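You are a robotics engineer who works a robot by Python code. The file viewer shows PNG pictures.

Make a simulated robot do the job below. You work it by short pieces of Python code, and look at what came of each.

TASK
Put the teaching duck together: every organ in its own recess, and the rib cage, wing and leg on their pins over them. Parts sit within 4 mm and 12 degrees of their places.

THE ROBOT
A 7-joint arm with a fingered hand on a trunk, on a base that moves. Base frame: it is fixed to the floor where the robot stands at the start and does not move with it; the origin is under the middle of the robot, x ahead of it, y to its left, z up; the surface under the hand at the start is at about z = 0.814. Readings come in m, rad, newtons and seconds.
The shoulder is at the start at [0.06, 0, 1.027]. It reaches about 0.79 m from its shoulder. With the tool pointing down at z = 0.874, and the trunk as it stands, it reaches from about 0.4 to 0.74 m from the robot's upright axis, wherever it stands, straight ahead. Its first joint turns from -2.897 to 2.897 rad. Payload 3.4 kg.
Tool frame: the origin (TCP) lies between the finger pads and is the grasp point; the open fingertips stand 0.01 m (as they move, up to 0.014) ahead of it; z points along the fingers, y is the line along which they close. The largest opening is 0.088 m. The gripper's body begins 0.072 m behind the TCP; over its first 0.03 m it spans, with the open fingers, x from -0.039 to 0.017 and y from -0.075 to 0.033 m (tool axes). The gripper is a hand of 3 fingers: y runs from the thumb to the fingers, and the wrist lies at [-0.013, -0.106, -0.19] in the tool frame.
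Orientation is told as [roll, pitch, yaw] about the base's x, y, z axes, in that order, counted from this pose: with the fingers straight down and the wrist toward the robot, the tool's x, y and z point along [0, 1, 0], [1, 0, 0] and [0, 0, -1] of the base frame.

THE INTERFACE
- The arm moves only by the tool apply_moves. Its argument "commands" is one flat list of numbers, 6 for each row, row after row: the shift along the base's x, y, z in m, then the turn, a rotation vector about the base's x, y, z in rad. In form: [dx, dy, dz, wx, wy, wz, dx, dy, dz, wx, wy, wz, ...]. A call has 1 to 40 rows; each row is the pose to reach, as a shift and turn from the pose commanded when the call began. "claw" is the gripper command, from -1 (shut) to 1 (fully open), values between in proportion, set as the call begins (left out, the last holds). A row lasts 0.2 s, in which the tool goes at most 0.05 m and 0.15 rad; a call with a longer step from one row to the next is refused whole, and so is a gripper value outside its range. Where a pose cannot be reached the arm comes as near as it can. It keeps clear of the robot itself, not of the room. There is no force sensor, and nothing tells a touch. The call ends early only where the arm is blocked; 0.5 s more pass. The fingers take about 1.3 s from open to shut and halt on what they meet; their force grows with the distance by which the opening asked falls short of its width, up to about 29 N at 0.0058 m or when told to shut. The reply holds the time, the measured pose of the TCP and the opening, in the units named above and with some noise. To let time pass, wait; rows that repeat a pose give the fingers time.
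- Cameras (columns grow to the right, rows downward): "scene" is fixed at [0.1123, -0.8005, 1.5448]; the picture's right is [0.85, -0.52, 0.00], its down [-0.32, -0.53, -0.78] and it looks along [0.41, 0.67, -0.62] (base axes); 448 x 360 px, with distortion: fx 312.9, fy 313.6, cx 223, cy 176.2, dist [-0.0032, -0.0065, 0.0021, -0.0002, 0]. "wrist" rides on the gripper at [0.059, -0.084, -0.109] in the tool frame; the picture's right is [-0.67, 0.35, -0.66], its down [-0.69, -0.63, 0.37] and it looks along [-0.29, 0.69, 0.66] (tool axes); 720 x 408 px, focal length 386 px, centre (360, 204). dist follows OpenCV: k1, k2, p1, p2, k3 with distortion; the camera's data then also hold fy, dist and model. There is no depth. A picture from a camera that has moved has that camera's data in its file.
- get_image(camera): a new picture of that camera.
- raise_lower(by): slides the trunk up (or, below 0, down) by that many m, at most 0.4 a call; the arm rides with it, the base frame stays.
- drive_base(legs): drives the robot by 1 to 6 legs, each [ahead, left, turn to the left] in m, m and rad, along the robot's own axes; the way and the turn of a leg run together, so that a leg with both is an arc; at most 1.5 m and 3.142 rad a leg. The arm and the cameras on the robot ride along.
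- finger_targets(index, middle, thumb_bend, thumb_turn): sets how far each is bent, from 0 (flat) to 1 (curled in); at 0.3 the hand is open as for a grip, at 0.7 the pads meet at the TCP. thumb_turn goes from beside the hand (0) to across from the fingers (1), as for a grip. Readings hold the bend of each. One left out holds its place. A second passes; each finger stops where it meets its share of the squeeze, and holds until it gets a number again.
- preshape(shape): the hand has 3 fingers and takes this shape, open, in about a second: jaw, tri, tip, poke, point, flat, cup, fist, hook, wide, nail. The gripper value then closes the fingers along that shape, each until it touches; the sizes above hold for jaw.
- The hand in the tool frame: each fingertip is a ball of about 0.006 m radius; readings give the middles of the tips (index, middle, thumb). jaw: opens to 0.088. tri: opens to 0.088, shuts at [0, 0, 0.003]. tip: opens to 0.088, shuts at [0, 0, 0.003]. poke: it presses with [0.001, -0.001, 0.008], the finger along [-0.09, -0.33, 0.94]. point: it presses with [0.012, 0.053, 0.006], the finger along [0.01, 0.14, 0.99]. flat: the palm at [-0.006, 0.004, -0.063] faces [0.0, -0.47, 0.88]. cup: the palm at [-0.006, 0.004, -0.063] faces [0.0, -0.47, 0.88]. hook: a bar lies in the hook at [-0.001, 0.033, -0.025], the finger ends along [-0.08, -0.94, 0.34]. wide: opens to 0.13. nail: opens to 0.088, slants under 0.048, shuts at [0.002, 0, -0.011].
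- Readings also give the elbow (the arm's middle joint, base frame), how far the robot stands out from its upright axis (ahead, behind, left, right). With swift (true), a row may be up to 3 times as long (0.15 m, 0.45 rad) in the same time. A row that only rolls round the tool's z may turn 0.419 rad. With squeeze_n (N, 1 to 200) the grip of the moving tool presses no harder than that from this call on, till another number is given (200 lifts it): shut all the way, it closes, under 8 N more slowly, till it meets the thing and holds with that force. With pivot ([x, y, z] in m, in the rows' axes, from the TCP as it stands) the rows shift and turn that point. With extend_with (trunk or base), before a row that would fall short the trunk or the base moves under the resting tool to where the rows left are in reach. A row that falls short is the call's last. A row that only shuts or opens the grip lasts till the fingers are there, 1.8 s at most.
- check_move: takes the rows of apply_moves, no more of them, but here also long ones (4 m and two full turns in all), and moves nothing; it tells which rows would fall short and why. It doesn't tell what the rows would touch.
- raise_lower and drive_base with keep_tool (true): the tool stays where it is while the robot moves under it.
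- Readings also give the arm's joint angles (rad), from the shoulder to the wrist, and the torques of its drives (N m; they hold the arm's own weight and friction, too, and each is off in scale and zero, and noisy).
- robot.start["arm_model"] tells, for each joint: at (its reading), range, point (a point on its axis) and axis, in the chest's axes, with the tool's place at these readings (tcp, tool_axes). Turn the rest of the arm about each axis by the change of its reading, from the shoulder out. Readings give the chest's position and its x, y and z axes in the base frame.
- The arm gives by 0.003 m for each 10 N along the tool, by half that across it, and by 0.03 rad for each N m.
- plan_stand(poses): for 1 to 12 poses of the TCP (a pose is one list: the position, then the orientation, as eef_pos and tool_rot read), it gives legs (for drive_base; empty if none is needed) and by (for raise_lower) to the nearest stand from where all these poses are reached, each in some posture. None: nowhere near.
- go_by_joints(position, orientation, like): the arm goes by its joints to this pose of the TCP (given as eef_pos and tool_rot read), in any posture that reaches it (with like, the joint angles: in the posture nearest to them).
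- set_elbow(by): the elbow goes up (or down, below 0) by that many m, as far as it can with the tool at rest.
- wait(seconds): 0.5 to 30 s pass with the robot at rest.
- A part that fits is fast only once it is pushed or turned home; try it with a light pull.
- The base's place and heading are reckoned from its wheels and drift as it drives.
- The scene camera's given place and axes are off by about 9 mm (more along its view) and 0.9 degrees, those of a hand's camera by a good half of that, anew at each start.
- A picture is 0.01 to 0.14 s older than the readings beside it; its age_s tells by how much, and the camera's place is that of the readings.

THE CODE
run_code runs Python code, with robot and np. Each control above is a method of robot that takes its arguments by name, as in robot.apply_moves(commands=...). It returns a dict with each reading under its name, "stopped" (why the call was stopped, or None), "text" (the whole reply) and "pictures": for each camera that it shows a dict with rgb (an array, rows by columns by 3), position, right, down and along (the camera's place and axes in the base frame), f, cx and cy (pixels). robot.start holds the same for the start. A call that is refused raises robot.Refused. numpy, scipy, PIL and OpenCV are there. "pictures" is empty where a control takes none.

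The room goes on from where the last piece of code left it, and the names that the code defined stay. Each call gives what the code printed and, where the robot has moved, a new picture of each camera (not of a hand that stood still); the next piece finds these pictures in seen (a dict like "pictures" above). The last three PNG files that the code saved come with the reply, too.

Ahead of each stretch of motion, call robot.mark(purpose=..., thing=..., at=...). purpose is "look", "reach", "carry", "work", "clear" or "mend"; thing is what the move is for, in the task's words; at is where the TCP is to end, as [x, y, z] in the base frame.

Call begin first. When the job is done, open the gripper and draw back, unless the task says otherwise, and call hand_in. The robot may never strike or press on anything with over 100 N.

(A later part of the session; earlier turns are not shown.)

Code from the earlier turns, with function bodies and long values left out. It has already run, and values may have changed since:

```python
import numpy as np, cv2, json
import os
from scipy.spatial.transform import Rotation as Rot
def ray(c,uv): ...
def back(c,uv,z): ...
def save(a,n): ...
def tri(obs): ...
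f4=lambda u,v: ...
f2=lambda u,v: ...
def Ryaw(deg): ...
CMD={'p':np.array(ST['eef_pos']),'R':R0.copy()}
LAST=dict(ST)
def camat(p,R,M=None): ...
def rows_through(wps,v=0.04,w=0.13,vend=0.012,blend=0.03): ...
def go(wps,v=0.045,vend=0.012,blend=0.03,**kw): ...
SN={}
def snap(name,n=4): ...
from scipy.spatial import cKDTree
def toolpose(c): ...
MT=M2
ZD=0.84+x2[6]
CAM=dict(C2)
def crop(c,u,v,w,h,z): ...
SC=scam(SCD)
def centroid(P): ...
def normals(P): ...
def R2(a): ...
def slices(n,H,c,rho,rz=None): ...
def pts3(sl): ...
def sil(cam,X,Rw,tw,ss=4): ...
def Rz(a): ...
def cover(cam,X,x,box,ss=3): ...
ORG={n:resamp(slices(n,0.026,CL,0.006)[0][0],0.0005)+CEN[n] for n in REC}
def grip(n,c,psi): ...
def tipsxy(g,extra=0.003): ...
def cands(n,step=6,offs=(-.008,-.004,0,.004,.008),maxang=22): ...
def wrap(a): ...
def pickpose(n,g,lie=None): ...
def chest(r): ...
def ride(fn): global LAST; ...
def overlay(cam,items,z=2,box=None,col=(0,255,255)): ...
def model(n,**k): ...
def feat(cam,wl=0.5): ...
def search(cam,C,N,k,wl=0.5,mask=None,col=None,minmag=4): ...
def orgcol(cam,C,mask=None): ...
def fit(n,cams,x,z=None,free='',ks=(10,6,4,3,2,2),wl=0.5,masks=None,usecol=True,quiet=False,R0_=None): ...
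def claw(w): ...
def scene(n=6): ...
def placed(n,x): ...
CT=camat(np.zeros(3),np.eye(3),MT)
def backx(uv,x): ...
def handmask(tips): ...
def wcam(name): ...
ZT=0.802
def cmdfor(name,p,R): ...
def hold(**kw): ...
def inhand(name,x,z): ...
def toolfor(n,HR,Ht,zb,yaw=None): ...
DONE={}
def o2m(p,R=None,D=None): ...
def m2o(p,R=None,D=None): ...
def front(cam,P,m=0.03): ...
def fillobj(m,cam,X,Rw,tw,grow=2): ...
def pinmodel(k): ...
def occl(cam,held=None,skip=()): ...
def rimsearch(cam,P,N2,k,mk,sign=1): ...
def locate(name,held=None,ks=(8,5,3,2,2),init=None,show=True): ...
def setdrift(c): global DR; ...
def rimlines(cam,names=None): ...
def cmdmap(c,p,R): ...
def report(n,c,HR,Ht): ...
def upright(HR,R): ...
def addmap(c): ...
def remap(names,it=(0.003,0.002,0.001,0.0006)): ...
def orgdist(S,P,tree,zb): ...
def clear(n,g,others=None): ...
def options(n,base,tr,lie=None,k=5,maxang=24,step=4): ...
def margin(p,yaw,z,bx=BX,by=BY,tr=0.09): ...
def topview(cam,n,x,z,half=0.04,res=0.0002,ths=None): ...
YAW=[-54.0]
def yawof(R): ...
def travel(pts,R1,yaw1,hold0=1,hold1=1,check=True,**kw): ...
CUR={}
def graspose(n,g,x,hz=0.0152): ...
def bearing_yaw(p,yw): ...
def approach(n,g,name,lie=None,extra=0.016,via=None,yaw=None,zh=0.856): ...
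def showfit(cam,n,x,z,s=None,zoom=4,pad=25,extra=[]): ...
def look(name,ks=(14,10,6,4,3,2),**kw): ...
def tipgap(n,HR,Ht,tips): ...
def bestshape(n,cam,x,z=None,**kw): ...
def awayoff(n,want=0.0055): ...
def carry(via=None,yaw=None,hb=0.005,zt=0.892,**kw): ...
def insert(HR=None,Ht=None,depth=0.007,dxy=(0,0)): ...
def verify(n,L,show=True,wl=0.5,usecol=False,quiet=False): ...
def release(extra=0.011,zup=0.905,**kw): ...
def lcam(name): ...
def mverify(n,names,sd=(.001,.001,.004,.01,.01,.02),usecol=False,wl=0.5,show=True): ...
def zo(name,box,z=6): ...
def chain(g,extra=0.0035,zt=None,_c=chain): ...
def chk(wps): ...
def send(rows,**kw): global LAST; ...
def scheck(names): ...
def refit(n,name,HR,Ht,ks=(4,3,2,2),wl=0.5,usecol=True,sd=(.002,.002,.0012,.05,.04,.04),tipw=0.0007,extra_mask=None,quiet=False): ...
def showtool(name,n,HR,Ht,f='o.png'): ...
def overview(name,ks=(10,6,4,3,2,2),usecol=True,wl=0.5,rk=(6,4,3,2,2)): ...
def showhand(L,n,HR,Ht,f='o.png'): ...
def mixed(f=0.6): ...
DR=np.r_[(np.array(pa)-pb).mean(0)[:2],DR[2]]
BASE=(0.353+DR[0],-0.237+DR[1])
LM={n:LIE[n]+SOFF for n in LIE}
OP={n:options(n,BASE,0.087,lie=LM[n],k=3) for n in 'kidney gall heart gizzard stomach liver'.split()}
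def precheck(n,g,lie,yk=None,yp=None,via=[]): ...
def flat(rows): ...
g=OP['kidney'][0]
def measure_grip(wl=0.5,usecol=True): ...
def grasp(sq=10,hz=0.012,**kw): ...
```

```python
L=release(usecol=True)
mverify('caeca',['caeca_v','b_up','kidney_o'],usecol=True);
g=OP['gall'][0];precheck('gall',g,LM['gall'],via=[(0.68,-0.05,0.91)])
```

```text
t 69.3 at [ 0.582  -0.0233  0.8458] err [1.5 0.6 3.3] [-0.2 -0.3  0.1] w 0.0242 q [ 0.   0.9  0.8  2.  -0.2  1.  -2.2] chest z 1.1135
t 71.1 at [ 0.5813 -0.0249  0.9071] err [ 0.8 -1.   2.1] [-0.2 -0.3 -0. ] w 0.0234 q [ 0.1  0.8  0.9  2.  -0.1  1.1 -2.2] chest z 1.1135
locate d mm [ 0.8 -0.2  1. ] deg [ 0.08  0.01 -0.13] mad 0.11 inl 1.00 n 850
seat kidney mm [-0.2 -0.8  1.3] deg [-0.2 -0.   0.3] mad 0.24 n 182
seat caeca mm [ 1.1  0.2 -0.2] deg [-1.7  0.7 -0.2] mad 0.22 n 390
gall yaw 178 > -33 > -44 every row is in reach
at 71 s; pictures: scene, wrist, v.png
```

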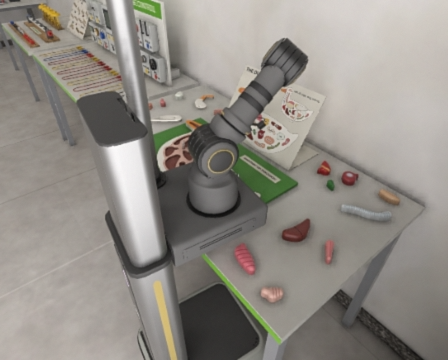

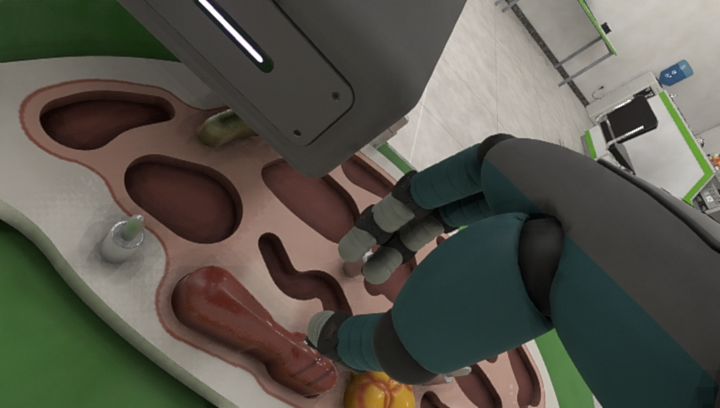

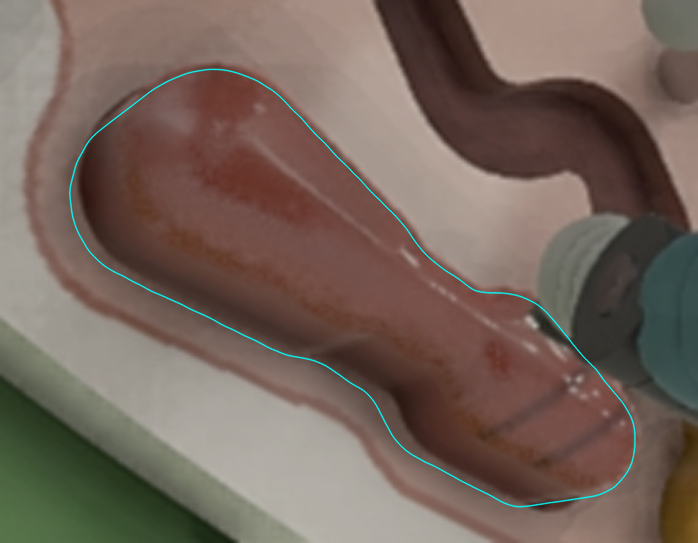

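```python
def mcam(name,D):
    c=camat(*o2m(*toolpose(SN[name]),D=np.array(D)),MT);c['rgb']=SN[name]['rgb'];c['mask']=handmask(SN[name]['read']['fingertips']);return c
SCm=dict(SC);SCm['position']=SC['position']+[0.004,0.005,0]
print('BR',back(SCm,np.array(f4(1155,680)),ZT),back(mcam('b0',DR),np.array((296,362.)),ZT))
print('rear',back(SCm,np.array(f4(1275,615)),ZT),back(mcam('b0',DR),np.array((458,367.)),ZT))
print('TR',tri([(SC,f4(1303,386)),(CAM['s0'],f2(1230,282)),(lcam('ovary_i'),(712,167))][:2]))
print('BL',tri([(SC,f4(884,500)),(CAM['s0'],f2(590,192)),(CAM['s1'],(310,93))]))
print('TL',ray(SC,np.array(f4(986,260))),back(SC,np.array(f4(986,260)),1.055))
save(np.hstack([crop(SC,270,115,70,70,9),crop(SN['s3'],150,0,105,105,6),crop(SN['b0'],280,198,210,210,3)]),'o.png')
save(SN['kidney_g']['rgb'],'c.png')
```

```text
BR [ 0.83248352 -0.10334988  0.802     ] [ 0.8243531  -0.11147576  0.802     ]
rear [ 1.01291449 -0.08227632  0.802     ] [ 1.05901494 -0.16787047  0.802     ]
TR (array([ 0.96771891, -0.09115414,  1.0655897 ]), [array([-0. ,  0.2]), array([ 0.3, -0.3])])
BL (array([0.76705228, 0.30348236, 0.81138088]), [array([-0.6,  0.9]), array([ 2.1, -3.7]), array([0. , 1.2])])
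TL [ 0.58733073  0.81610811 -0.34886124] [0.9244495  0.34130335 1.055     ]
at 71 s; pictures: o.png, c.png
```

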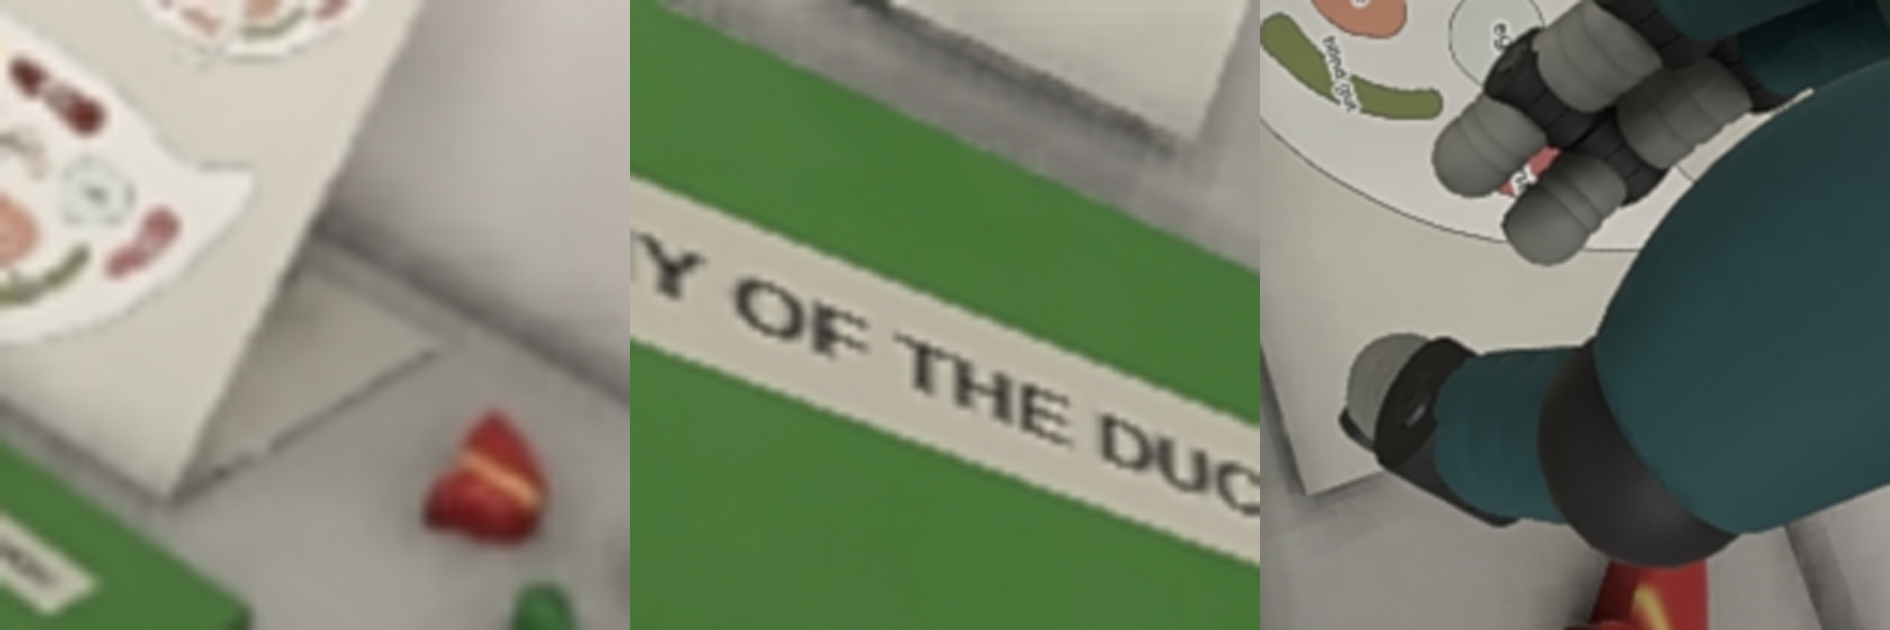

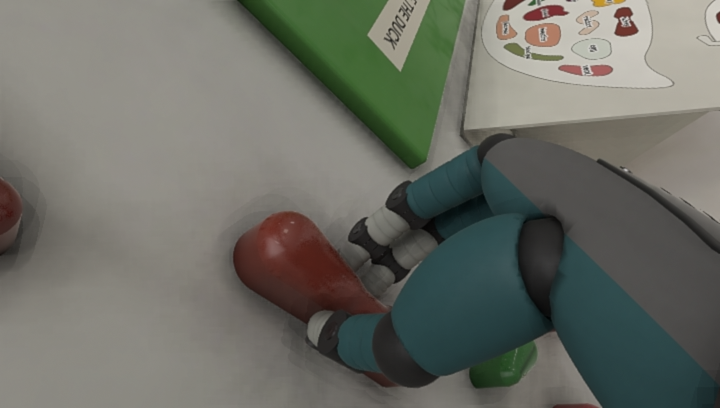

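```python
CH=np.array([[0.822,-0.112,0.805],[0.768,0.307,0.805],[0.918,0.33,1.066],[0.968,-0.091,1.066]])
_a,_b=np.meshgrid(np.linspace(0,1,85),np.linspace(0,1,60));CHP=(CH[0]+_a.reshape(-1,1)*(CH[1]-CH[0])+_b.reshape(-1,1)*(CH[3]-CH[0]));CHT=cKDTree(CHP)
HS=np.array([[0.06,-0.081,-0.11,.025],[0.03,-0.075,-0.115,.025],[-0.008,0.005,-0.08,.03],[-0.01,-0.035,-0.095,.04],[-0.013,-0.064,-0.134,.045],[-0.013,-0.106,-0.19,.06],[0,0.04,-0.03,.022],[0,0.035,0,.015],[0,-0.04,-0.03,.018]])
def envclear(p,R):
    S=np.array(p)+HS[:,:3]@R.T;dc=(CHT.query(S)[0]-HS[:,3]).min();dw=((np.array([1.059,-0.168])-S[:,:2])@[0.993,0.115]-HS[:,3]).min();return min(dc,dw)
def envpick(p,yw): return min(envclear(np.r_[p[:2],z],Ryaw(yw)) for z in (0.817,0.84,0.86,0.885,0.91))
def cands(n,step=6,offs=(-.008,-.004,0,.004,.008),maxang=22,maxw=0.062):
    out=[];cm=centroid(ORG[n])
    for a in range(0,360,step):
        psi=np.radians(a);v=np.array([-np.sin(psi),np.cos(psi)])
        for o in offs:
            g=grip(n,cm+v*(0.001+o),psi)
            if g is None or g['w']>maxw:continue
            an=g['ang'];q=max(abs(an[2]),abs(an[:2].mean()),np.abs(an[:2]).max()*0.6)
            if q>maxang:continue
            d,dp=clear(n,g);m=min(d,key=d.get);g.update(q=q,off=o,d=d,dp=dp,m=m,dm=d[m],a=a,score=q/10+abs(o)/0.006);out.append(g)
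    return sorted(out,key=lambda g:g['score'])
def options(n,base,tr,lie=None,k=5,maxang=24,step=4,maxw=0.062,base2=None,done=None,**kw):
    lie=LM[n] if lie is None else lie;out=[];done=DONE if done is None else done
    for g in cands(n,step=step,maxang=maxang,maxw=maxw,**kw):
        d={m:v for m,v in g['d'].items() if m in done or m=='none'};m=min(d,key=d.get);g['m'],g['dm']=m,d[m]
        p,yw=pickpose(n,g,lie);g['yk']=wrap(yw);g['mp']=float(margin(p,yw,0.817,*base,tr));g['mq']=float(margin(g['c'],g['a'],0.842,*(base2 or base),tr));g['env']=min(envpick(p,yw),envclear(np.r_[g['c'],0.842],Ryaw(g['a'])))
        g['score']=g['q']/10+abs(g['off'])/0.006+max(0,0.004-g['dp'])/0.001+max(0,0.002-g['dm'])/0.002+abs(g['t'][0]-g['t'][1])/0.005+g['w']/0.04+max(0,0.01-min(g['mp'],g['mq']))/0.01+max(0,0.015-g['env'])/0.004;out.append(g)
    out.sort(key=lambda g:g['score']);u=[]
    for g in out:
        if all(abs(wrap(g['a']-h['a']))>25 for h in u):u.append(g)
    for i,g in enumerate(u[:k]):print(n,i,'pick %d place %d o%.0f w%.0f q%.0f pin%.0f %s%.0f reach %.0f/%.0f env %.0f s%.1f'%(g['yk'],wrap(g['a']),g['off']*1e3,g['w']*1e3,g['q'],g['dp']*1e3,g['m'][:5],g['dm']*1e3,g['mp']*1e3,g['mq']*1e3,g['env']*1e3,g['score']))
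    return u
OP={n:options(n,BASE,0.087,k=4,maxw=0.07,maxang=28) for n in 'gall heart gizzard stomach'.split()}
```

```text
gall 0 pick -33 place -44 o4 w21 q7 pin24 splee9 reach 146/92 env 41 s1.9
gall 1 pick 62 place 52 o0 w35 q17 pin35 splee28 reach 106/10 env 105 s2.8
gall 2 pick -5 place -16 o0 w19 q19 pin19 splee10 reach 133/89 env 85 s3.5
gall 3 pick -125 place -136 o4 w33 q22 pin35 splee26 reach 20/83 env 17 s3.7
heart 0 pick 46 place -132 o0 w66 q23 pin35 none50 reach 94/5 env 54 s4.6
heart 1 pick 110 place -68 o0 w41 q14 pin22 none50 reach -15/-0 env 20 s5.8
heart 2 pick 2 place -176 o-4 w53 q24 pin7 none50 reach 141/63 env 14 s6.2
heart 3 pick 78 place -100 o-8 w56 q22 pin52 none50 reach 34/-21 env 44 s9.5
gizzard 0 pick 29 place 16 o4 w58 q10 pin21 splee2 reach 81/12 env 38 s3.2
gizzard 1 pick -67 place -80 o-4 w50 q13 pin5 splee31 reach 51/33 env 19 s3.6
gizzard 2 pick 1 place -12 o0 w60 q23 pin5 ovary15 reach 101/33 env 31 s5.8
gizzard 3 pick 57 place 44 o0 w58 q12 pin22 splee1 reach 33/-36 env 47 s8.1
stomach 0 pick 5 place 172 o0 w29 q4 pin30 splee42 reach 32/129 env 12 s2.0
stomach 1 pick -22 place 144 o0 w33 q23 pin16 splee27 reach 46/131 env 16 s4.2
stomach 2 pick 33 place -160 o0 w31 q18 pin31 splee40 reach -7/81 env 16 s5.2
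stomach 3 pick -74 place 92 o0 w68 q27 pin-8 splee1 reach -2/64 env -0 s21.8
at 71 s; pictures: none, as the robot has not moved
```

```python
def travel(pts,R1,yaw1,hold0=1,hold1=1,check=True,dry=False,minenv=0.008,**kw):
    y0=yawof(CMD['R']);y1=yaw1+wrap(np.degrees(np.arctan2(R1[1,1],R1[0,1]))-yaw1)
    t0=Rot.from_matrix(Ryaw(y0).T@CMD['R']).as_rotvec();t1=Rot.from_matrix(Ryaw(y1).T@R1).as_rotvec()
    P=np.array([CMD['p']]+[np.array(p,float) for p in pts]);l=np.linalg.norm(np.diff(P,axis=0),axis=1);w=l.copy();w[:hold0]=0
    if hold1:w[-hold1:]=0
    f=np.r_[0,np.cumsum(w)/max(w.sum(),1e-9)];wps=[]
    for i in range(len(l)):
        m=max(1,int(np.ceil(abs(y1-y0)*(f[i+1]-f[i])/60)))
        for k in range(1,m+1):
            a=f[i]+(f[i+1]-f[i])*k/m;wps.append((P[i]+(P[i+1]-P[i])*k/m,Ryaw(y0+(y1-y0)*a)@Rot.from_rotvec(t0+(t1-t0)*a).as_matrix()))
    rows=rows_through(wps,v=0.045,blend=0.04);e=min(envclear(*o2m(p,R)) for p,R in rows)
    if e<minenv: raise RuntimeError('chart or wall too near %.3f'%e)
    if check:
        st=int(np.ceil(len(rows)/38));t=chk(rows[::-1][::st][::-1])
        if not t.startswith('every row'):print('CHECK:',t);raise RuntimeError('not in reach')
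    print('rows',len(rows),'env %.0f'%(e*1e3),'yaw %d>%d'%(y0,y1))
    if dry:return rows
    r=send(rows,**kw);YAW[0]=y1;return r
g=OP['gall'][0]
cam=approach('gall',g,'gall bladder',lie=LM['gall'],extra=0.02,via=[np.array([0.70,-0.17,0.91]),np.array([0.83,-0.255,0.90])])
```

```text
rows 30 env 53 yaw 178>-33
t 77.6 at [ 0.8881 -0.2545  0.8586] err [ 1.9 -1.2  2.6] [ 0. -0. -0.] w 0.0389 q [ 0.7  1.   1.   1.9  1.2 -1.  -1.2] chest z 1.1145
gall xy [ 0.8855 -0.2558] th 10.4 z 0.8020 {'H': 27.4, 'c': 1.2, 'rho': 11.0} mad 0.16 inl 0.98 n 199
  moved from expected [1.  2.5] -0.1
at 78 s; pictures: scene, wrist, o.png
```

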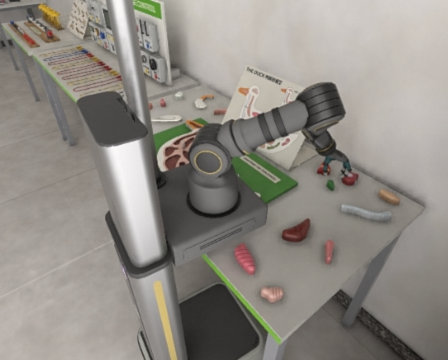

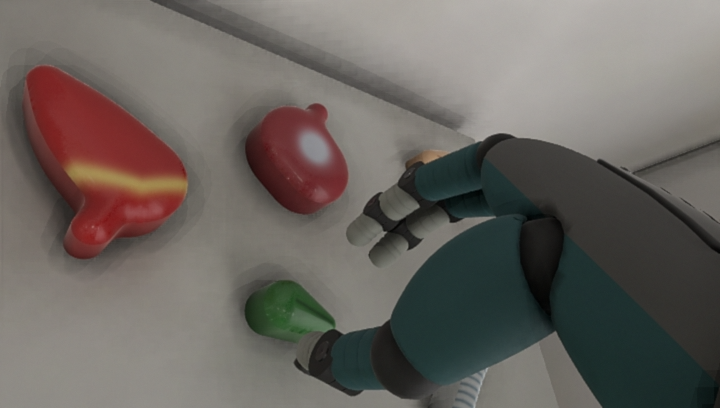

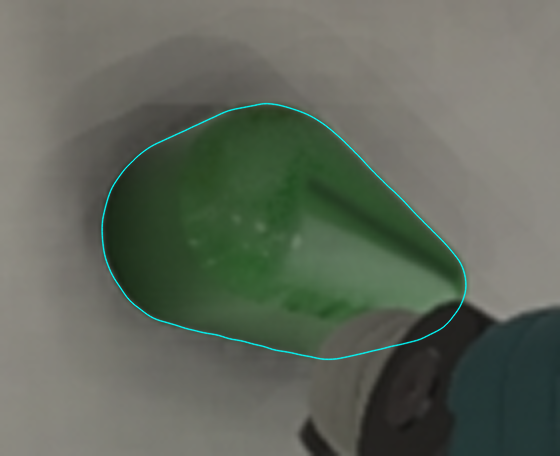

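```python
def sight(n,name,ks=(14,10,6,4,3,2),D=None,**kw):
    c=mcam(name,DR if D is None else D);x,_,_=fit(n,[c],LM[n],ks=ks,quiet=True,**kw);x,_,_=fit(n,[c],x,free='H',ks=(3,2,2),**kw);print('  vs plan',np.round((x-LM[n])[:2]*1e3,1),round(np.degrees(x[2]-LM[n][2]),1));LM[n]=x;return c
sight('heart','gall_h');sight('gizzard','gall_h')
if grasp(): L=carry(hb=0.007)
```

```text
heart xy [ 0.9431 -0.1794] th 178.7 z 0.8020 {'H': 26.1, 'c': 1.2, 'rho': 11.0} mad 0.17 inl 0.96 n 598
  vs plan [ 1.1 -1.5] 0.7
gizzard xy [ 0.9783 -0.2677] th 11.1 z 0.8020 {'H': 25.7, 'c': 1.2, 'rho': 11.0} mad 0.17 inl 0.96 n 357
  vs plan [ 1.7 -0.7] -1.9
t 79.1 at [ 0.8868 -0.2512  0.8181] err [ 0.5 -1.2  3.1] [ 0.1 -0.1  0.1] w 0.0389 q [ 0.7  1.1  0.9  1.9  1.1 -1.  -1.1] chest z 1.1144
t 80.7 at [ 0.8868 -0.2511  0.8181] err [ 0.5 -1.1  3.1] [ 0.2 -0.1  0.1] w 0.0185 q [ 0.7  1.1  0.9  1.9  1.1 -1.  -1.1] chest z 1.1144
gall xy [ 0.8844 -0.2568] th 9.4 z 0.8020 {'H': 27.4, 'c': 1.2, 'rho': 11.0} mad 0.10 inl 0.99 n 68
  pushed [-1.2 -1. ] -1.0 Ht [-6.3  1.9 15.1]
in hand change mm [-0.1  0.3  0.4] deg [ 0.9 -0.2  0.1] bottom moved [-0.2  0.1  0.4] gaps [-2.5 -1.4 -2.8] h [12.8 12.8 12.8] mad 0.09 inl 1.00 n 69
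grip ok True tilt 0.9
rows 19 env 41 yaw -33>-42
t 85.1 at [0.4709 0.1064 0.8554] err [ 0.3 -0.5  1.5] [ 0.3 -0.1  0.1] w 0.018 q [-0.8  1.2  1.   1.8  1.9 -1.7  0. ] chest z 1.1135
in hand change mm [ 0.2 -0.6  0.3] deg [ 1.   0.3 -0.2] bottom moved [ 0.3 -0.8  0.4] gaps [-2.1 -2.  -2.1] h [12.9 14.8 13.3] mad 0.16 inl 1.00 n 75
locate d mm [0.1 0.1 1.6] deg [0.09 0.05 0.03] mad 0.17 inl 0.98 n 732
drift [ 5.6 -4.3] 0.02 dz 3.2
gall off mm [-0.06 -0.12] bottom over top mm 8.6 rot deg [ 0.4 -0.   0. ]
gall off mm [-0.47  0.65] bottom over top mm 8.3 rot deg [1.3 0.5 0.3]
at 85 s; pictures: scene, wrist, g.png, o.png
```

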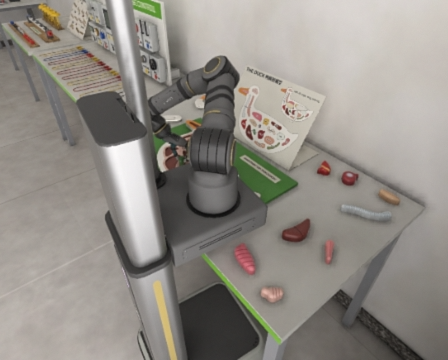

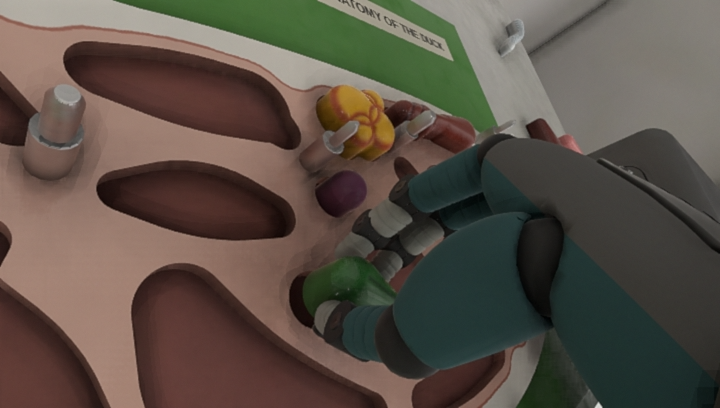

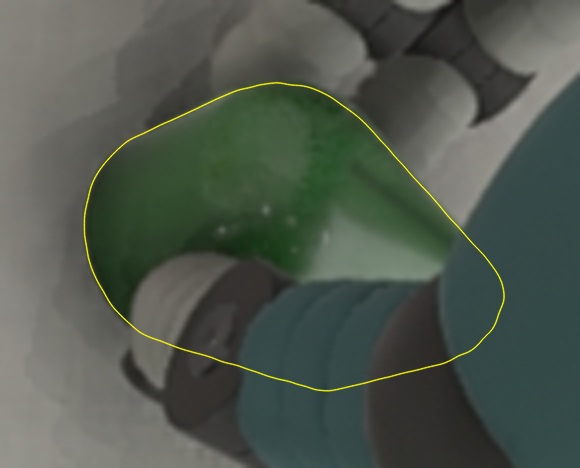

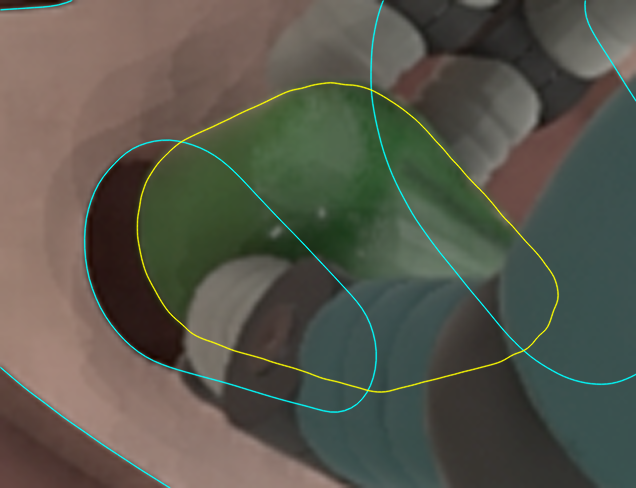

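```python
def pushed(n,name,HR,Ht,wl=0.5,usecol=True):
    cam=dict(CT);cam['rgb']=SN[name]['rgb'];mk=handmask(SN[name]['read']['fingertips']);C,N,XS=sil(cam,model(n),HR,Ht)
    E,ok,b=search(cam,C,N,7,wl,mk,orgcol(cam,C,mk) if usecol else None);ok&=XS[:,2]>0.012;o=((E-C)*N).sum(1)[ok]
    print('outline shift px: median %.1f, 20/80%% %.1f %.1f, n %d'%(np.median(o),*np.percentile(o,[20,80]),len(o)));return np.percentile(o,75)
def setin(HR=None,Ht=None,wl=0.5,usecol=True,extra=0.011,**kw):
    if HR is None:HR,Ht=mixed()
    L2=insert(HR,Ht,**kw);n=CUR['n'];p=pushed(n,n+'_i',*CUR['re'],wl=wl,usecol=usecol);t=L2['tool'][0]+L2['tool'][1]@Ht
    if p<1.8 and t[2]<ZD-0.002:
        os.remove('o.png');return release(extra=extra,wl=wl,usecol=usecol)
    print('NOT RELEASED')
L=setin()
```

```text
t 86.3 at [0.4715 0.1074 0.8432] err [0.5 0.8 3.2] [ 0.3 -0.2 -0.3] w 0.0183 q [-0.9  1.2  1.   1.8  1.9 -1.7  0. ] chest z 1.1135
locate d mm [-0.  -0.4  1.1] deg [0.08 0.03 0.08] mad 0.19 inl 0.96 n 648
gall off mm [0.23 0.35] bottom over top mm -5.3 rot deg [ 0.  -0.1 -0.2]
tips [[0.0055, 0.0144, 0.003], [-0.01, 0.0145, 0.0015], [0.0003, -0.0138, 0.0021]]
outline shift px: median 3.8, 20/80% 3.8 3.8, n 1
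NOT RELEASED
at 86 s; pictures: scene, wrist, o.png
```

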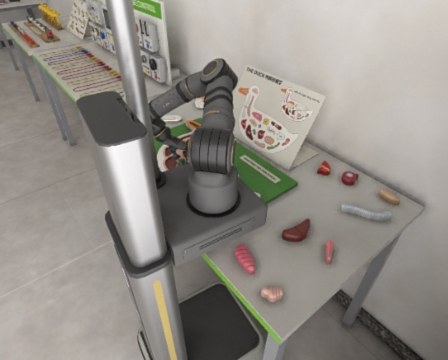

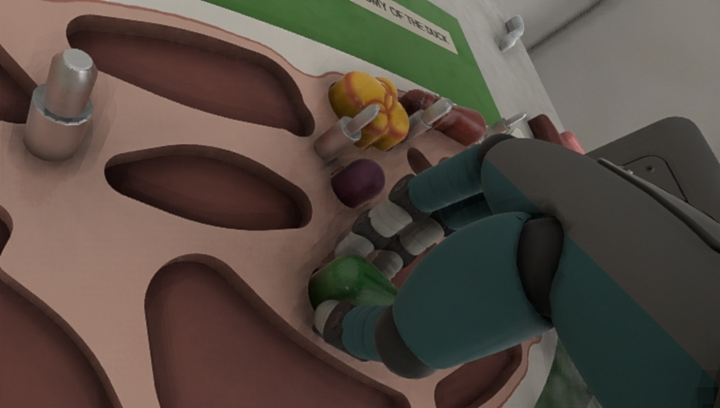

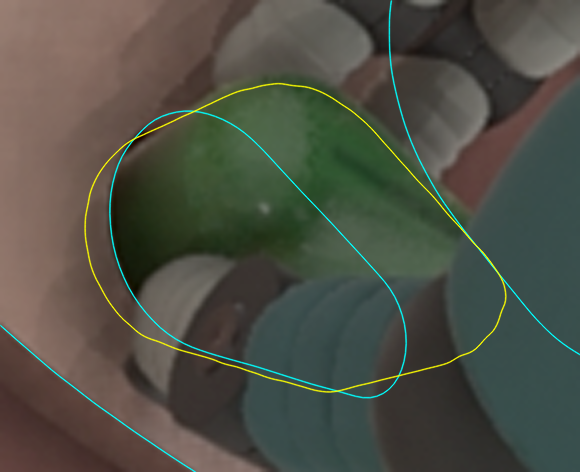

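```python
os.remove('o.png');L=release(usecol=True)
g=OP['stomach'][0];sight('stomach','a1',D=[0.003,-0.0045,0]);OP['stomach']=options('stomach',BASE,0.087,k=2)
OP['gizzard']=options('gizzard',BASE,0.087,k=4,maxw=0.066,maxang=26);OP['heart']=options('heart',BASE,0.087,k=4,maxw=0.07,maxang=30)
for n,k in (('stomach',0),('gizzard',0),('gizzard',1),('heart',0),('heart',1),('heart',2)): precheck(n,OP[n][k],LM[n],via=[(0.72,-0.1,0.91),(0.6,0.08,0.91)])
```

```text
t 87.7 at [0.4709 0.1067 0.8425] err [-0.1  0.1  2.5] [ 0.4 -0.3 -0.3] w 0.0285 q [-0.9  1.2  1.   1.8  1.9 -1.7  0. ] chest z 1.1135
t 89.2 at [0.4716 0.1061 0.9065] err [ 0.6 -0.5  1.5] [ 0.4 -0.3 -0.2] w 0.0298 q [-0.8  1.   1.1  1.8  2.  -1.7 -0. ] chest z 1.1135
locate d mm [ 0.1 -0.   1.7] deg [ 0.12  0.05 -0.02] mad 0.11 inl 1.00 n 770
seat gall mm [0.6 0.2 0.2] deg [-0.2  0.5 -3.6] mad 0.15 n 92
stomach xy [ 1.0137 -0.4102] th -166.8 z 0.8020 {'H': 26.2, 'c': 1.2, 'rho': 11.0} mad 0.10 inl 1.00 n 208
  vs plan [-0. -0.] 0.0
stomach 0 pick 5 place 172 o0 w29 q4 pin30 gall20 reach 32/129 env 12 s2.0
stomach 1 pick -22 place 144 o0 w33 q23 pin16 splee27 reach 46/131 env 16 s4.2
gizzard 0 pick 27 place 16 o4 w58 q10 pin21 splee2 reach 82/12 env 36 s3.2
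gizzard 1 pick -72 place -84 o0 w51 q15 pin4 gall2 reach 36/34 env 12 s4.2
gizzard 2 pick 0 place -12 o0 w60 q23 pin5 ovary15 reach 100/33 env 29 s5.8
gizzard 3 pick 55 place 44 o0 w58 q12 pin22 splee1 reach 35/-36 env 45 s8.1
heart 0 pick 46 place -132 o0 w66 q23 pin35 none50 reach 92/5 env 55 s4.6
heart 1 pick 2 place -176 o-4 w53 q24 pin7 none50 reach 140/63 env 15 s6.0
heart 2 pick 110 place -68 o0 w41 q14 pin22 none50 reach -17/-0 env 18 s6.0
heart 3 pick 78 place -100 o-8 w56 q22 pin52 gall44 reach 32/-21 env 45 s9.5
stomach yaw -43 > 5 > 172 every row is in reach
gizzard yaw -43 > 27 > 16 would fall short: row 14, 15, 16 (row 14: joint 4 at its end (1 is at the shoulder); short by 0.017 m and 0.0 rad; another posture of the arm reaches the last pose; with extend_with the robot looks for a place from which the rows are in reach)
gizzard yaw -43 > -72 > -84 every row is in reach
heart yaw -43 > 46 > 228 every row is in reach
heart yaw -43 > 2 > 184 would fall short: row 12, 13, 14, 15, 16, 17, 18, 19, 20, 21 (row 12: joint 7 at its end (1 is at the shoulder); short by 0.02 m and 0.105 rad; another posture of the arm reaches the last pose; with extend_with the robot looks for a place from which the rows are in reach)
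heart yaw -43 > 110 > -68 would fall short: row 7, 8, 13, 14, 15 (row 7: the arm is stretched; short by 0.056 m and 0.0 rad; another posture of the arm reaches the last pose; with extend_with the robot looks for a place from which the rows are in reach)
at 89 s; pictures: scene, wrist, v.png
```

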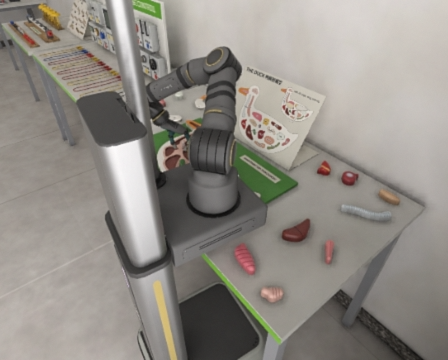

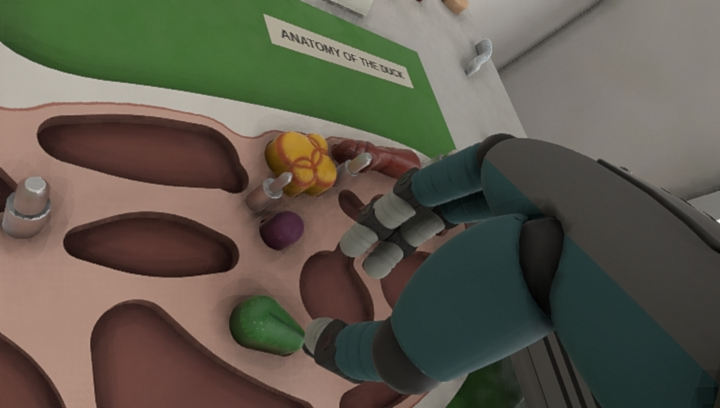

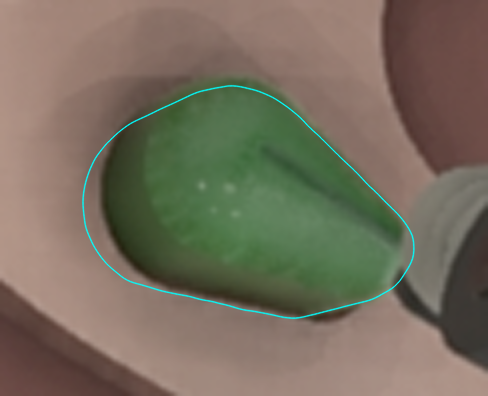

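```python
g=OP['gizzard'][0];VIA=[np.array([0.78,-0.06,0.91]),np.array([0.63,0.07,0.91])]
if precheck('gizzard',g,LM['gizzard'],via=VIA):
    cam=approach('gizzard',g,'gizzard',lie=LM['gizzard'],extra=0.018,via=[np.array([0.62,0.05,0.91]),np.array([0.76,-0.12,0.91]),np.array([0.92,-0.26,0.90])])
```

```text
gizzard yaw -43 > 27 > 16 every row is in reach
rows 19 env 36 yaw -43>27
t 94.5 at [ 0.9692 -0.259   0.8595] err [0.7 0.7 3.5] [-0.   0.2 -0.4] w 0.0749 q [ 0.4  1.   0.4  1.4  0.4  0.3 -1.1] chest z 1.112
gizzard xy [ 0.9726 -0.2642] th 10.4 z 0.8020 {'H': 26.0, 'c': 1.2, 'rho': 11.0} mad 0.17 inl 0.98 n 365
  moved from expected [ 0.1 -0.7] -0.6
at 95 s; pictures: scene, wrist, o.png
```

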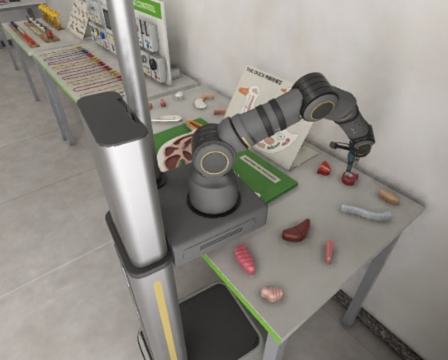

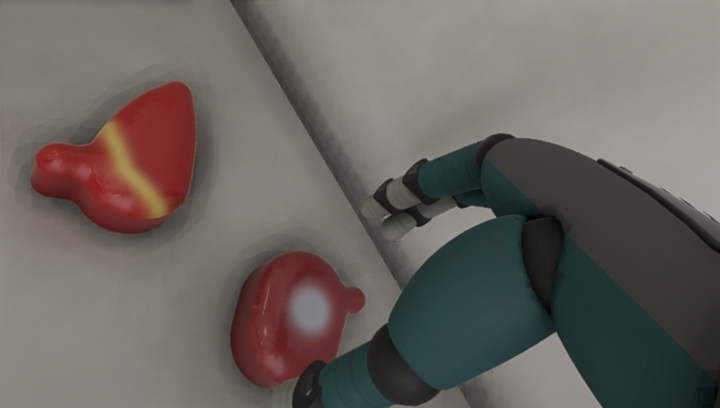

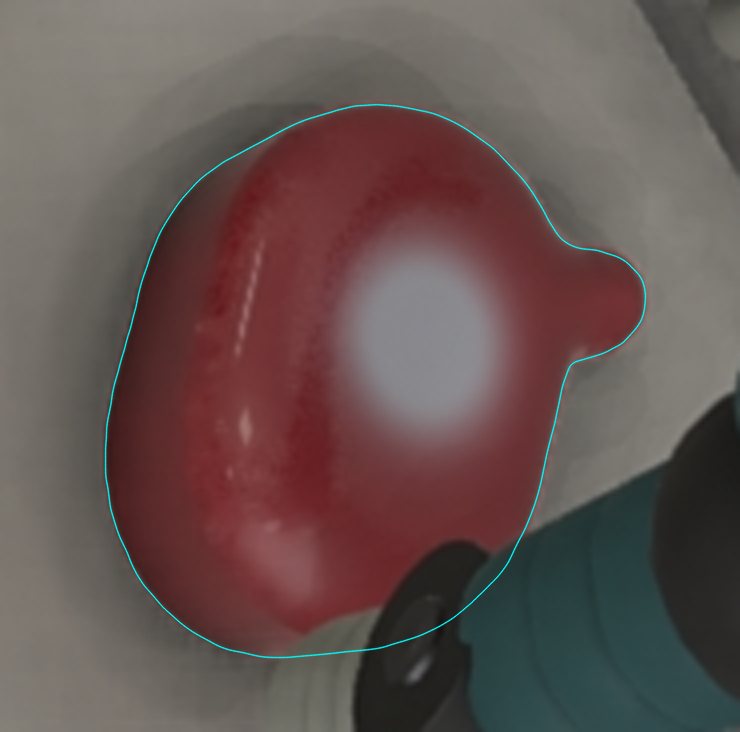

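```python
sight('heart','gizzard_h')
if grasp(sq=12): L=carry(via=VIA,hb=0.006)
```

```text
heart xy [ 0.9431 -0.1799] th 178.9 z 0.8020 {'H': 26.9, 'c': 1.2, 'rho': 11.0} mad 0.22 inl 0.98 n 537
  vs plan [ 0.  -0.5] 0.1
t 95.8 at [ 0.9689 -0.2619  0.8178] err [ 0.1 -1.2  2.9] [ 0.   0.2 -0.1] w 0.0749 q [ 0.5  1.1  0.4  1.4  0.3  0.3 -1.1] chest z 1.112
t 97.2 at [ 0.9689 -0.262   0.8178] err [ 0.1 -1.3  2.9] [-0.   0.2 -0.1] w 0.0548 q [ 0.5  1.1  0.4  1.4  0.3  0.3 -1.1] chest z 1.112
gizzard xy [ 0.9707 -0.2654] th 11.2 z 0.8020 {'H': 23.9, 'c': 1.2, 'rho': 8.0} mad 0.22 inl 0.98 n 194
  pushed [-1.9 -1.2] 0.8 Ht [-4.7  0.4 14.5]
in hand change mm [-0.4  1.3  1.7] deg [-0.1 -0.6  0.5] bottom moved [-0.5  1.3  1.6] gaps [-1.4  0.  -2.2] h [12.2 12.9 13.4] mad 0.09 inl 0.96 n 194
grip ok True tilt 0.8
Traceback (most recent call last):
  File "code66", line 2, in <module>
    if grasp(sq=12): L=carry(via=VIA,hb=0.006)
                       ~~~~~^^^^^^^^^^^^^^^^^^
  File "code39", line 30, in carry
    travel(pts,Rp,yw,hold0=1 if p0[2]<0.87 else 0,hold1=2);return overview(n+'_o',**kw)
    ~~~~~~^^^^^^^^^^^^^^^^^^^^^^^^^^^^^^^^^^^^^^^^^^^^^^^^
  File "code61", line 12, in travel
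    if e<minenv: raise RuntimeError('chart or wall too near %.3f'%e)
                 ^^^^^^^^^^^^^^^^^^^^^^^^^^^^^^^^^^^^^^^^^^^^^^^^^^^
RuntimeError: chart or wall too near 0.002
at 97 s; pictures: scene, wrist, g.png
```

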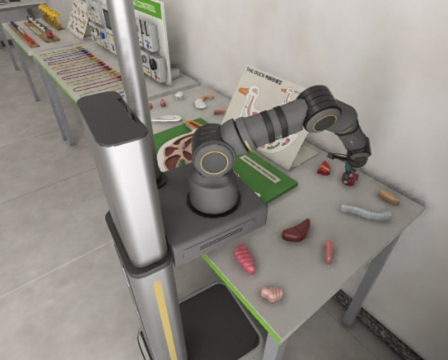

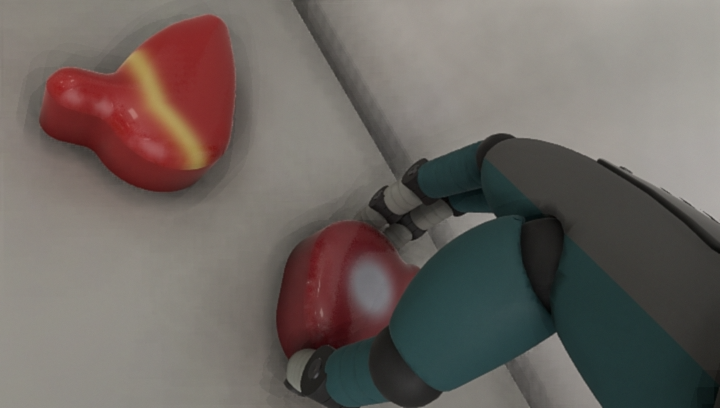

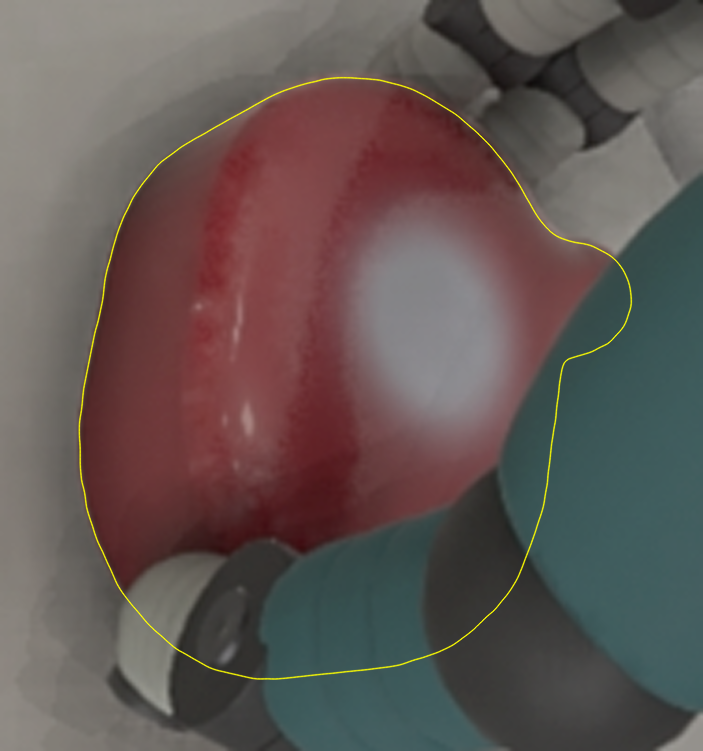

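```python
VIA=[np.array([0.80,-0.19,0.912]),np.array([0.74,-0.06,0.912]),np.array([0.63,0.07,0.912])]
L=carry(via=VIA,hb=0.006)
```

```text
rows 21 env 35 yaw 26>15
t 102.1 at [0.4794 0.0498 0.8549] err [0.8 0.1 1.3] [0.4 0.4 0. ] w 0.0514 q [-0.7  0.7  0.9  2.5  1.4 -1.1 -0.4] chest z 1.113
in hand change mm [ 0.9  0.5 -0.6] deg [ 0.4  1.6 -0.2] bottom moved [ 1.3  0.5 -0.5] gaps [-2.4 -2.1 -2.2] h [12.3 12.9 11.8] mad 0.11 inl 0.97 n 194
locate d mm [-0.1  0.1  0.8] deg [-0.04  0.   -0.09] mad 0.13 inl 0.99 n 780
drift [ 5.5 -4.6] -0.13 dz 2.1
gizzard off mm [-0.37  0.  ] bottom over top mm 6.5 rot deg [ 0.4  0.3 -0.1]
gizzard off mm [-0.27  1.37] bottom over top mm 7.0 rot deg [1.8 1.1 0.1]
at 102 s; pictures: scene, wrist, o.png
```

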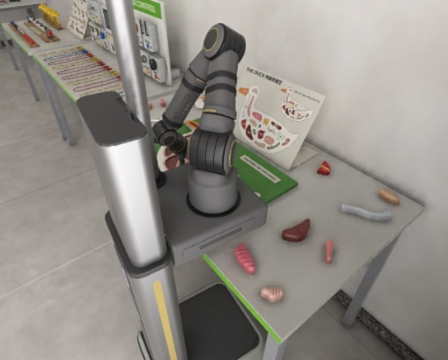

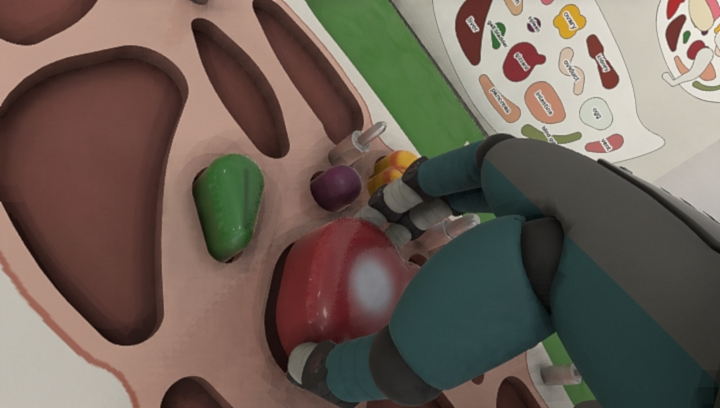

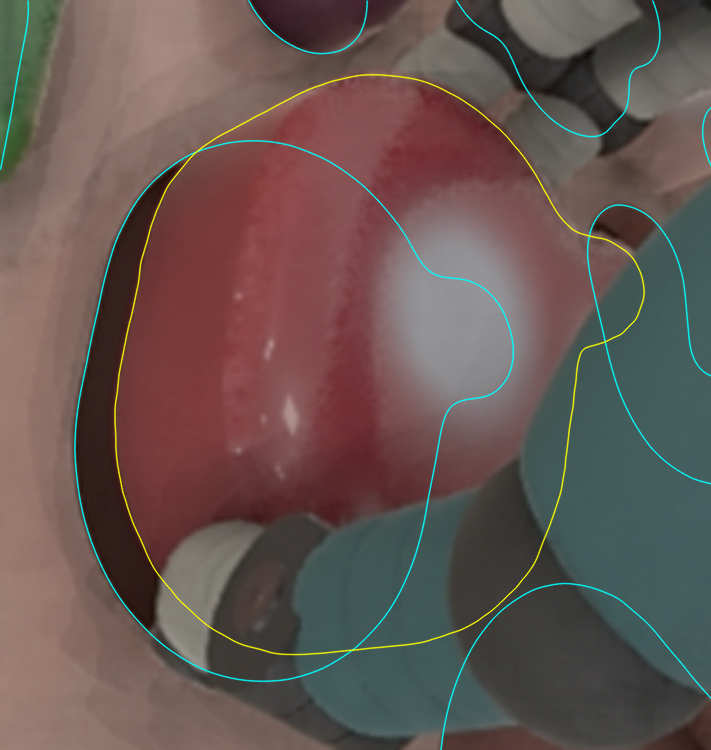

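```python
def pushed(n,name,HR,Ht,wl=0.5,usecol=True):
    cam=dict(CT);cam['rgb']=SN[name]['rgb'];mk=handmask(SN[name]['read']['fingertips']);C,N,XS=sil(cam,model(n),HR,Ht)
    E,ok,b=search(cam,C,N,7,wl,mk,orgcol(cam,C,mk) if usecol else None,minmag=2.5);ok&=XS[:,2]>0.012;o=((E-C)*N).sum(1)[ok]
    if len(o)<8:print('few edge points');return 9
    print('outline shift px: median %.1f, 20/80%% %.1f %.1f, n %d'%(np.median(o),*np.percentile(o,[20,80]),len(o)));return np.percentile(o,75)
L=setin(extra=0.009)
```

```text
t 104.0 at [0.4789 0.0498 0.8444] err [0.3 1.  2.7] [0.2 0.2 0.1] w 0.0511 q [-0.8  0.7  0.9  2.4  1.4 -1.2 -0.4] chest z 1.113
locate d mm [ 0.2 -0.6  1. ] deg [-0.11 -0.05 -0.03] mad 0.11 inl 0.97 n 659
gizzard off mm [0.16 0.07] bottom over top mm -3.8 rot deg [-0.3 -0.2  0.1]
tips [[0.0055, 0.0319, 0.003], [-0.0092, 0.0326, 0.0029], [-0.0006, -0.032, 0.002]]
outline shift px: median -0.9, 20/80% -2.4 -0.4, n 41
t 105.4 at [0.4798 0.0481 0.8441] err [ 1.2 -0.7  2.4] [0.2 0.1 0.1] w 0.0623 q [-0.8  0.7  0.9  2.4  1.4 -1.2 -0.4] chest z 1.113
t 106.9 at [0.4784 0.0475 0.9062] err [-0.2 -1.3  1.2] [0.2 0.1 0.1] w 0.0623 q [-0.6  0.5  1.1  2.5  1.7 -1.1 -0.6] chest z 1.113
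locate d mm [ 0.1 -0.6  1.5] deg [-0.13  0.02  0.1 ] mad 0.13 inl 1.00 n 832
seat gizzard mm [-0.4 -0.4  2.6] deg [-0.3  1.2  0.7] mad 0.19 n 211
at 107 s; pictures: scene, wrist, v.png
```

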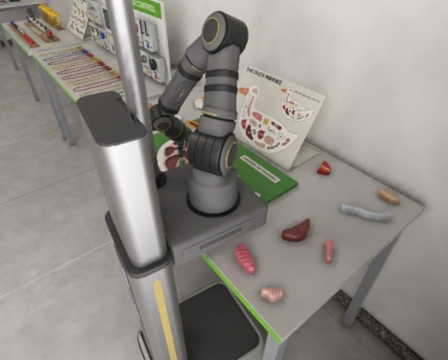

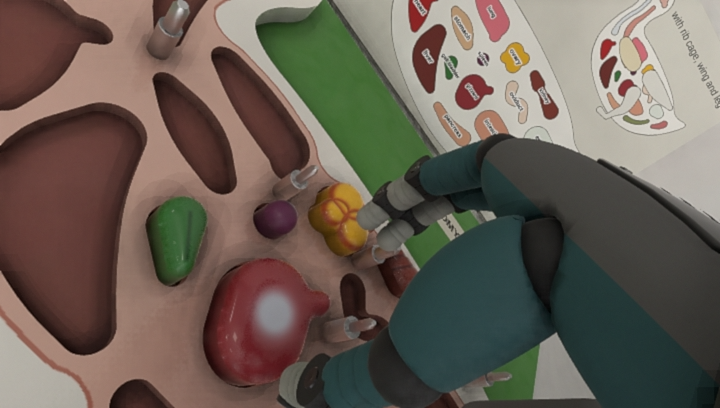

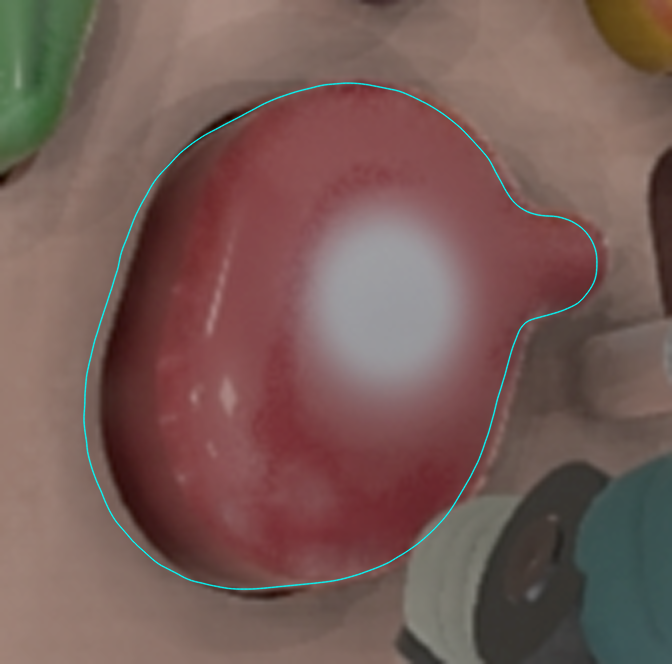

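```python
OP['heart']=options('heart',BASE,0.087,k=2,maxw=0.07,maxang=30,step=3,offs=(-.004,-.002,0,.002,.004))
g=OP['heart'][0];print(g['ang'],g['t'])
VIA=[np.array([0.80,-0.19,0.912]),np.array([0.72,-0.05,0.912]),np.array([0.6,0.1,0.912])]
if precheck('heart',g,LM['heart'],via=VIA):
    cam=approach('heart',g,'heart',lie=LM['heart'],extra=0.017,via=[np.array([0.62,0.07,0.91]),np.array([0.745,-0.05,0.91]),np.array([0.80,-0.17,0.91]),np.array([0.88,-0.195,0.90])])
```

```text
heart 0 pick 43 place -135 o2 w65 q20 pin31 none50 reach 97/9 env 54 s4.0
heart 1 pick 4 place -174 o0 w57 q25 pin5 none50 reach 139/63 env 16 s5.4
[ 32.31582866 -33.2960117   14.45895296] [ 0.03869715  0.03866334 -0.03868025]
heart yaw 15 > 43 > 225 would fall short: row 1, 2, 3, 4, 5, 6, 7, 8, 9, 10, 11, 12, 13, 14, 15, 16 (row 1: joint 4 at its end (1 is at the shoulder); short by 0.059 m and 0.052 rad; another posture of the arm reaches the last pose; with extend_with the robot looks for a place from which the rows are in reach)
at 107 s; pictures: scene, wrist
```

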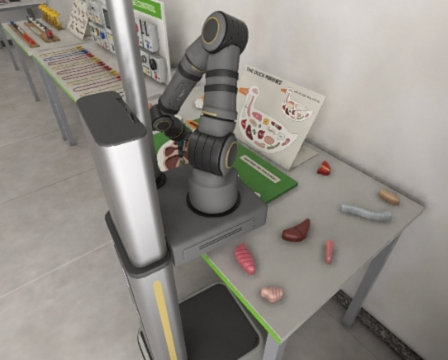

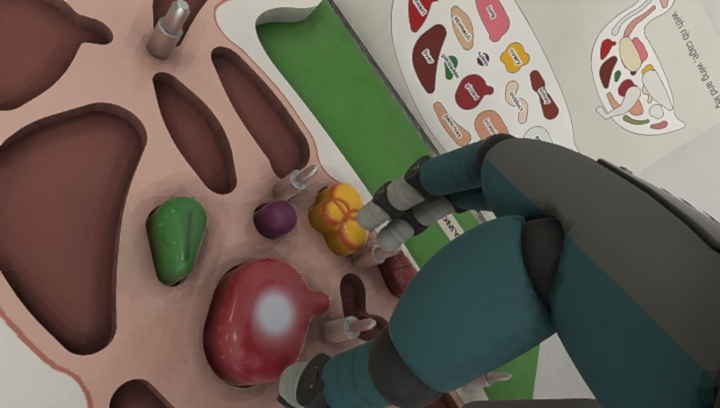

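```python
def polyrows(P,y0,y1,m):
    P=np.array(P);s=np.r_[0,np.cumsum(np.linalg.norm(np.diff(P,axis=0),axis=1))];s/=s[-1]
    return [(np.array([np.interp(a,s,P[:,k]) for k in range(3)]),Ryaw(y0+(y1-y0)*a)) for a in np.linspace(0,1,m+1)[1:]]
def precheck(n,g,lie,yk=None,yp=None,via=[],via0=[]):
    p,yw=graspose(n,g,np.r_[m2o(np.r_[lie[:2],0])[:2],lie[2]],0.012);q=m2o(np.r_[g['c'],0.842]);y0=yawof(CMD['R'])
    yk=bearing_yaw(p,yw) if yk is None else yk+wrap(yw-yk);yp=bearing_yaw(q,g['a']) if yp is None else yp+wrap(g['a']-yp)
    up=lambda a:np.r_[a[:2],0.91]
    rows=polyrows([CMD['p']]+list(via0)+[up(p)],y0,yk,14)+[(p,Ryaw(yk)),(up(p),Ryaw(yk))]+polyrows([up(p)]+list(via)+[up(q)],yk,yp,18)+[(q,Ryaw(yp))]
    t=chk(rows).split('\n')[0];print(n,'yaw %d > %d > %d'%(y0,yk,yp),t[:200]);return t.startswith('every')
V0=[np.array([0.62,0.08,0.91]),np.array([0.745,-0.03,0.91]),np.array([0.80,-0.17,0.91]),np.array([0.88,-0.195,0.90])]
if precheck('heart',g,LM['heart'],via=VIA,via0=V0):
    cam=approach('heart',g,'heart',lie=LM['heart'],extra=0.017,via=V0)
```

```text
heart yaw 15 > 43 > 225 every row is in reach
rows 18 env 40 yaw 15>44
t 111.9 at [ 0.9402 -0.1697  0.8583] err [ 0.9 -0.3  2.3] [ 0.2 -0.  -0.1] w 0.0795 q [ 0.4  1.   0.5  1.5  0.3  0.3 -1.2] chest z 1.1122
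heart xy [ 0.9368 -0.1746] th 178.9 z 0.8020 {'H': 25.9, 'c': 1.2, 'rho': 11.0} mad 0.13 inl 0.92 n 403
  moved from expected [-1.4 -0.2] -0.1
at 112 s; pictures: scene, wrist, o.png
```

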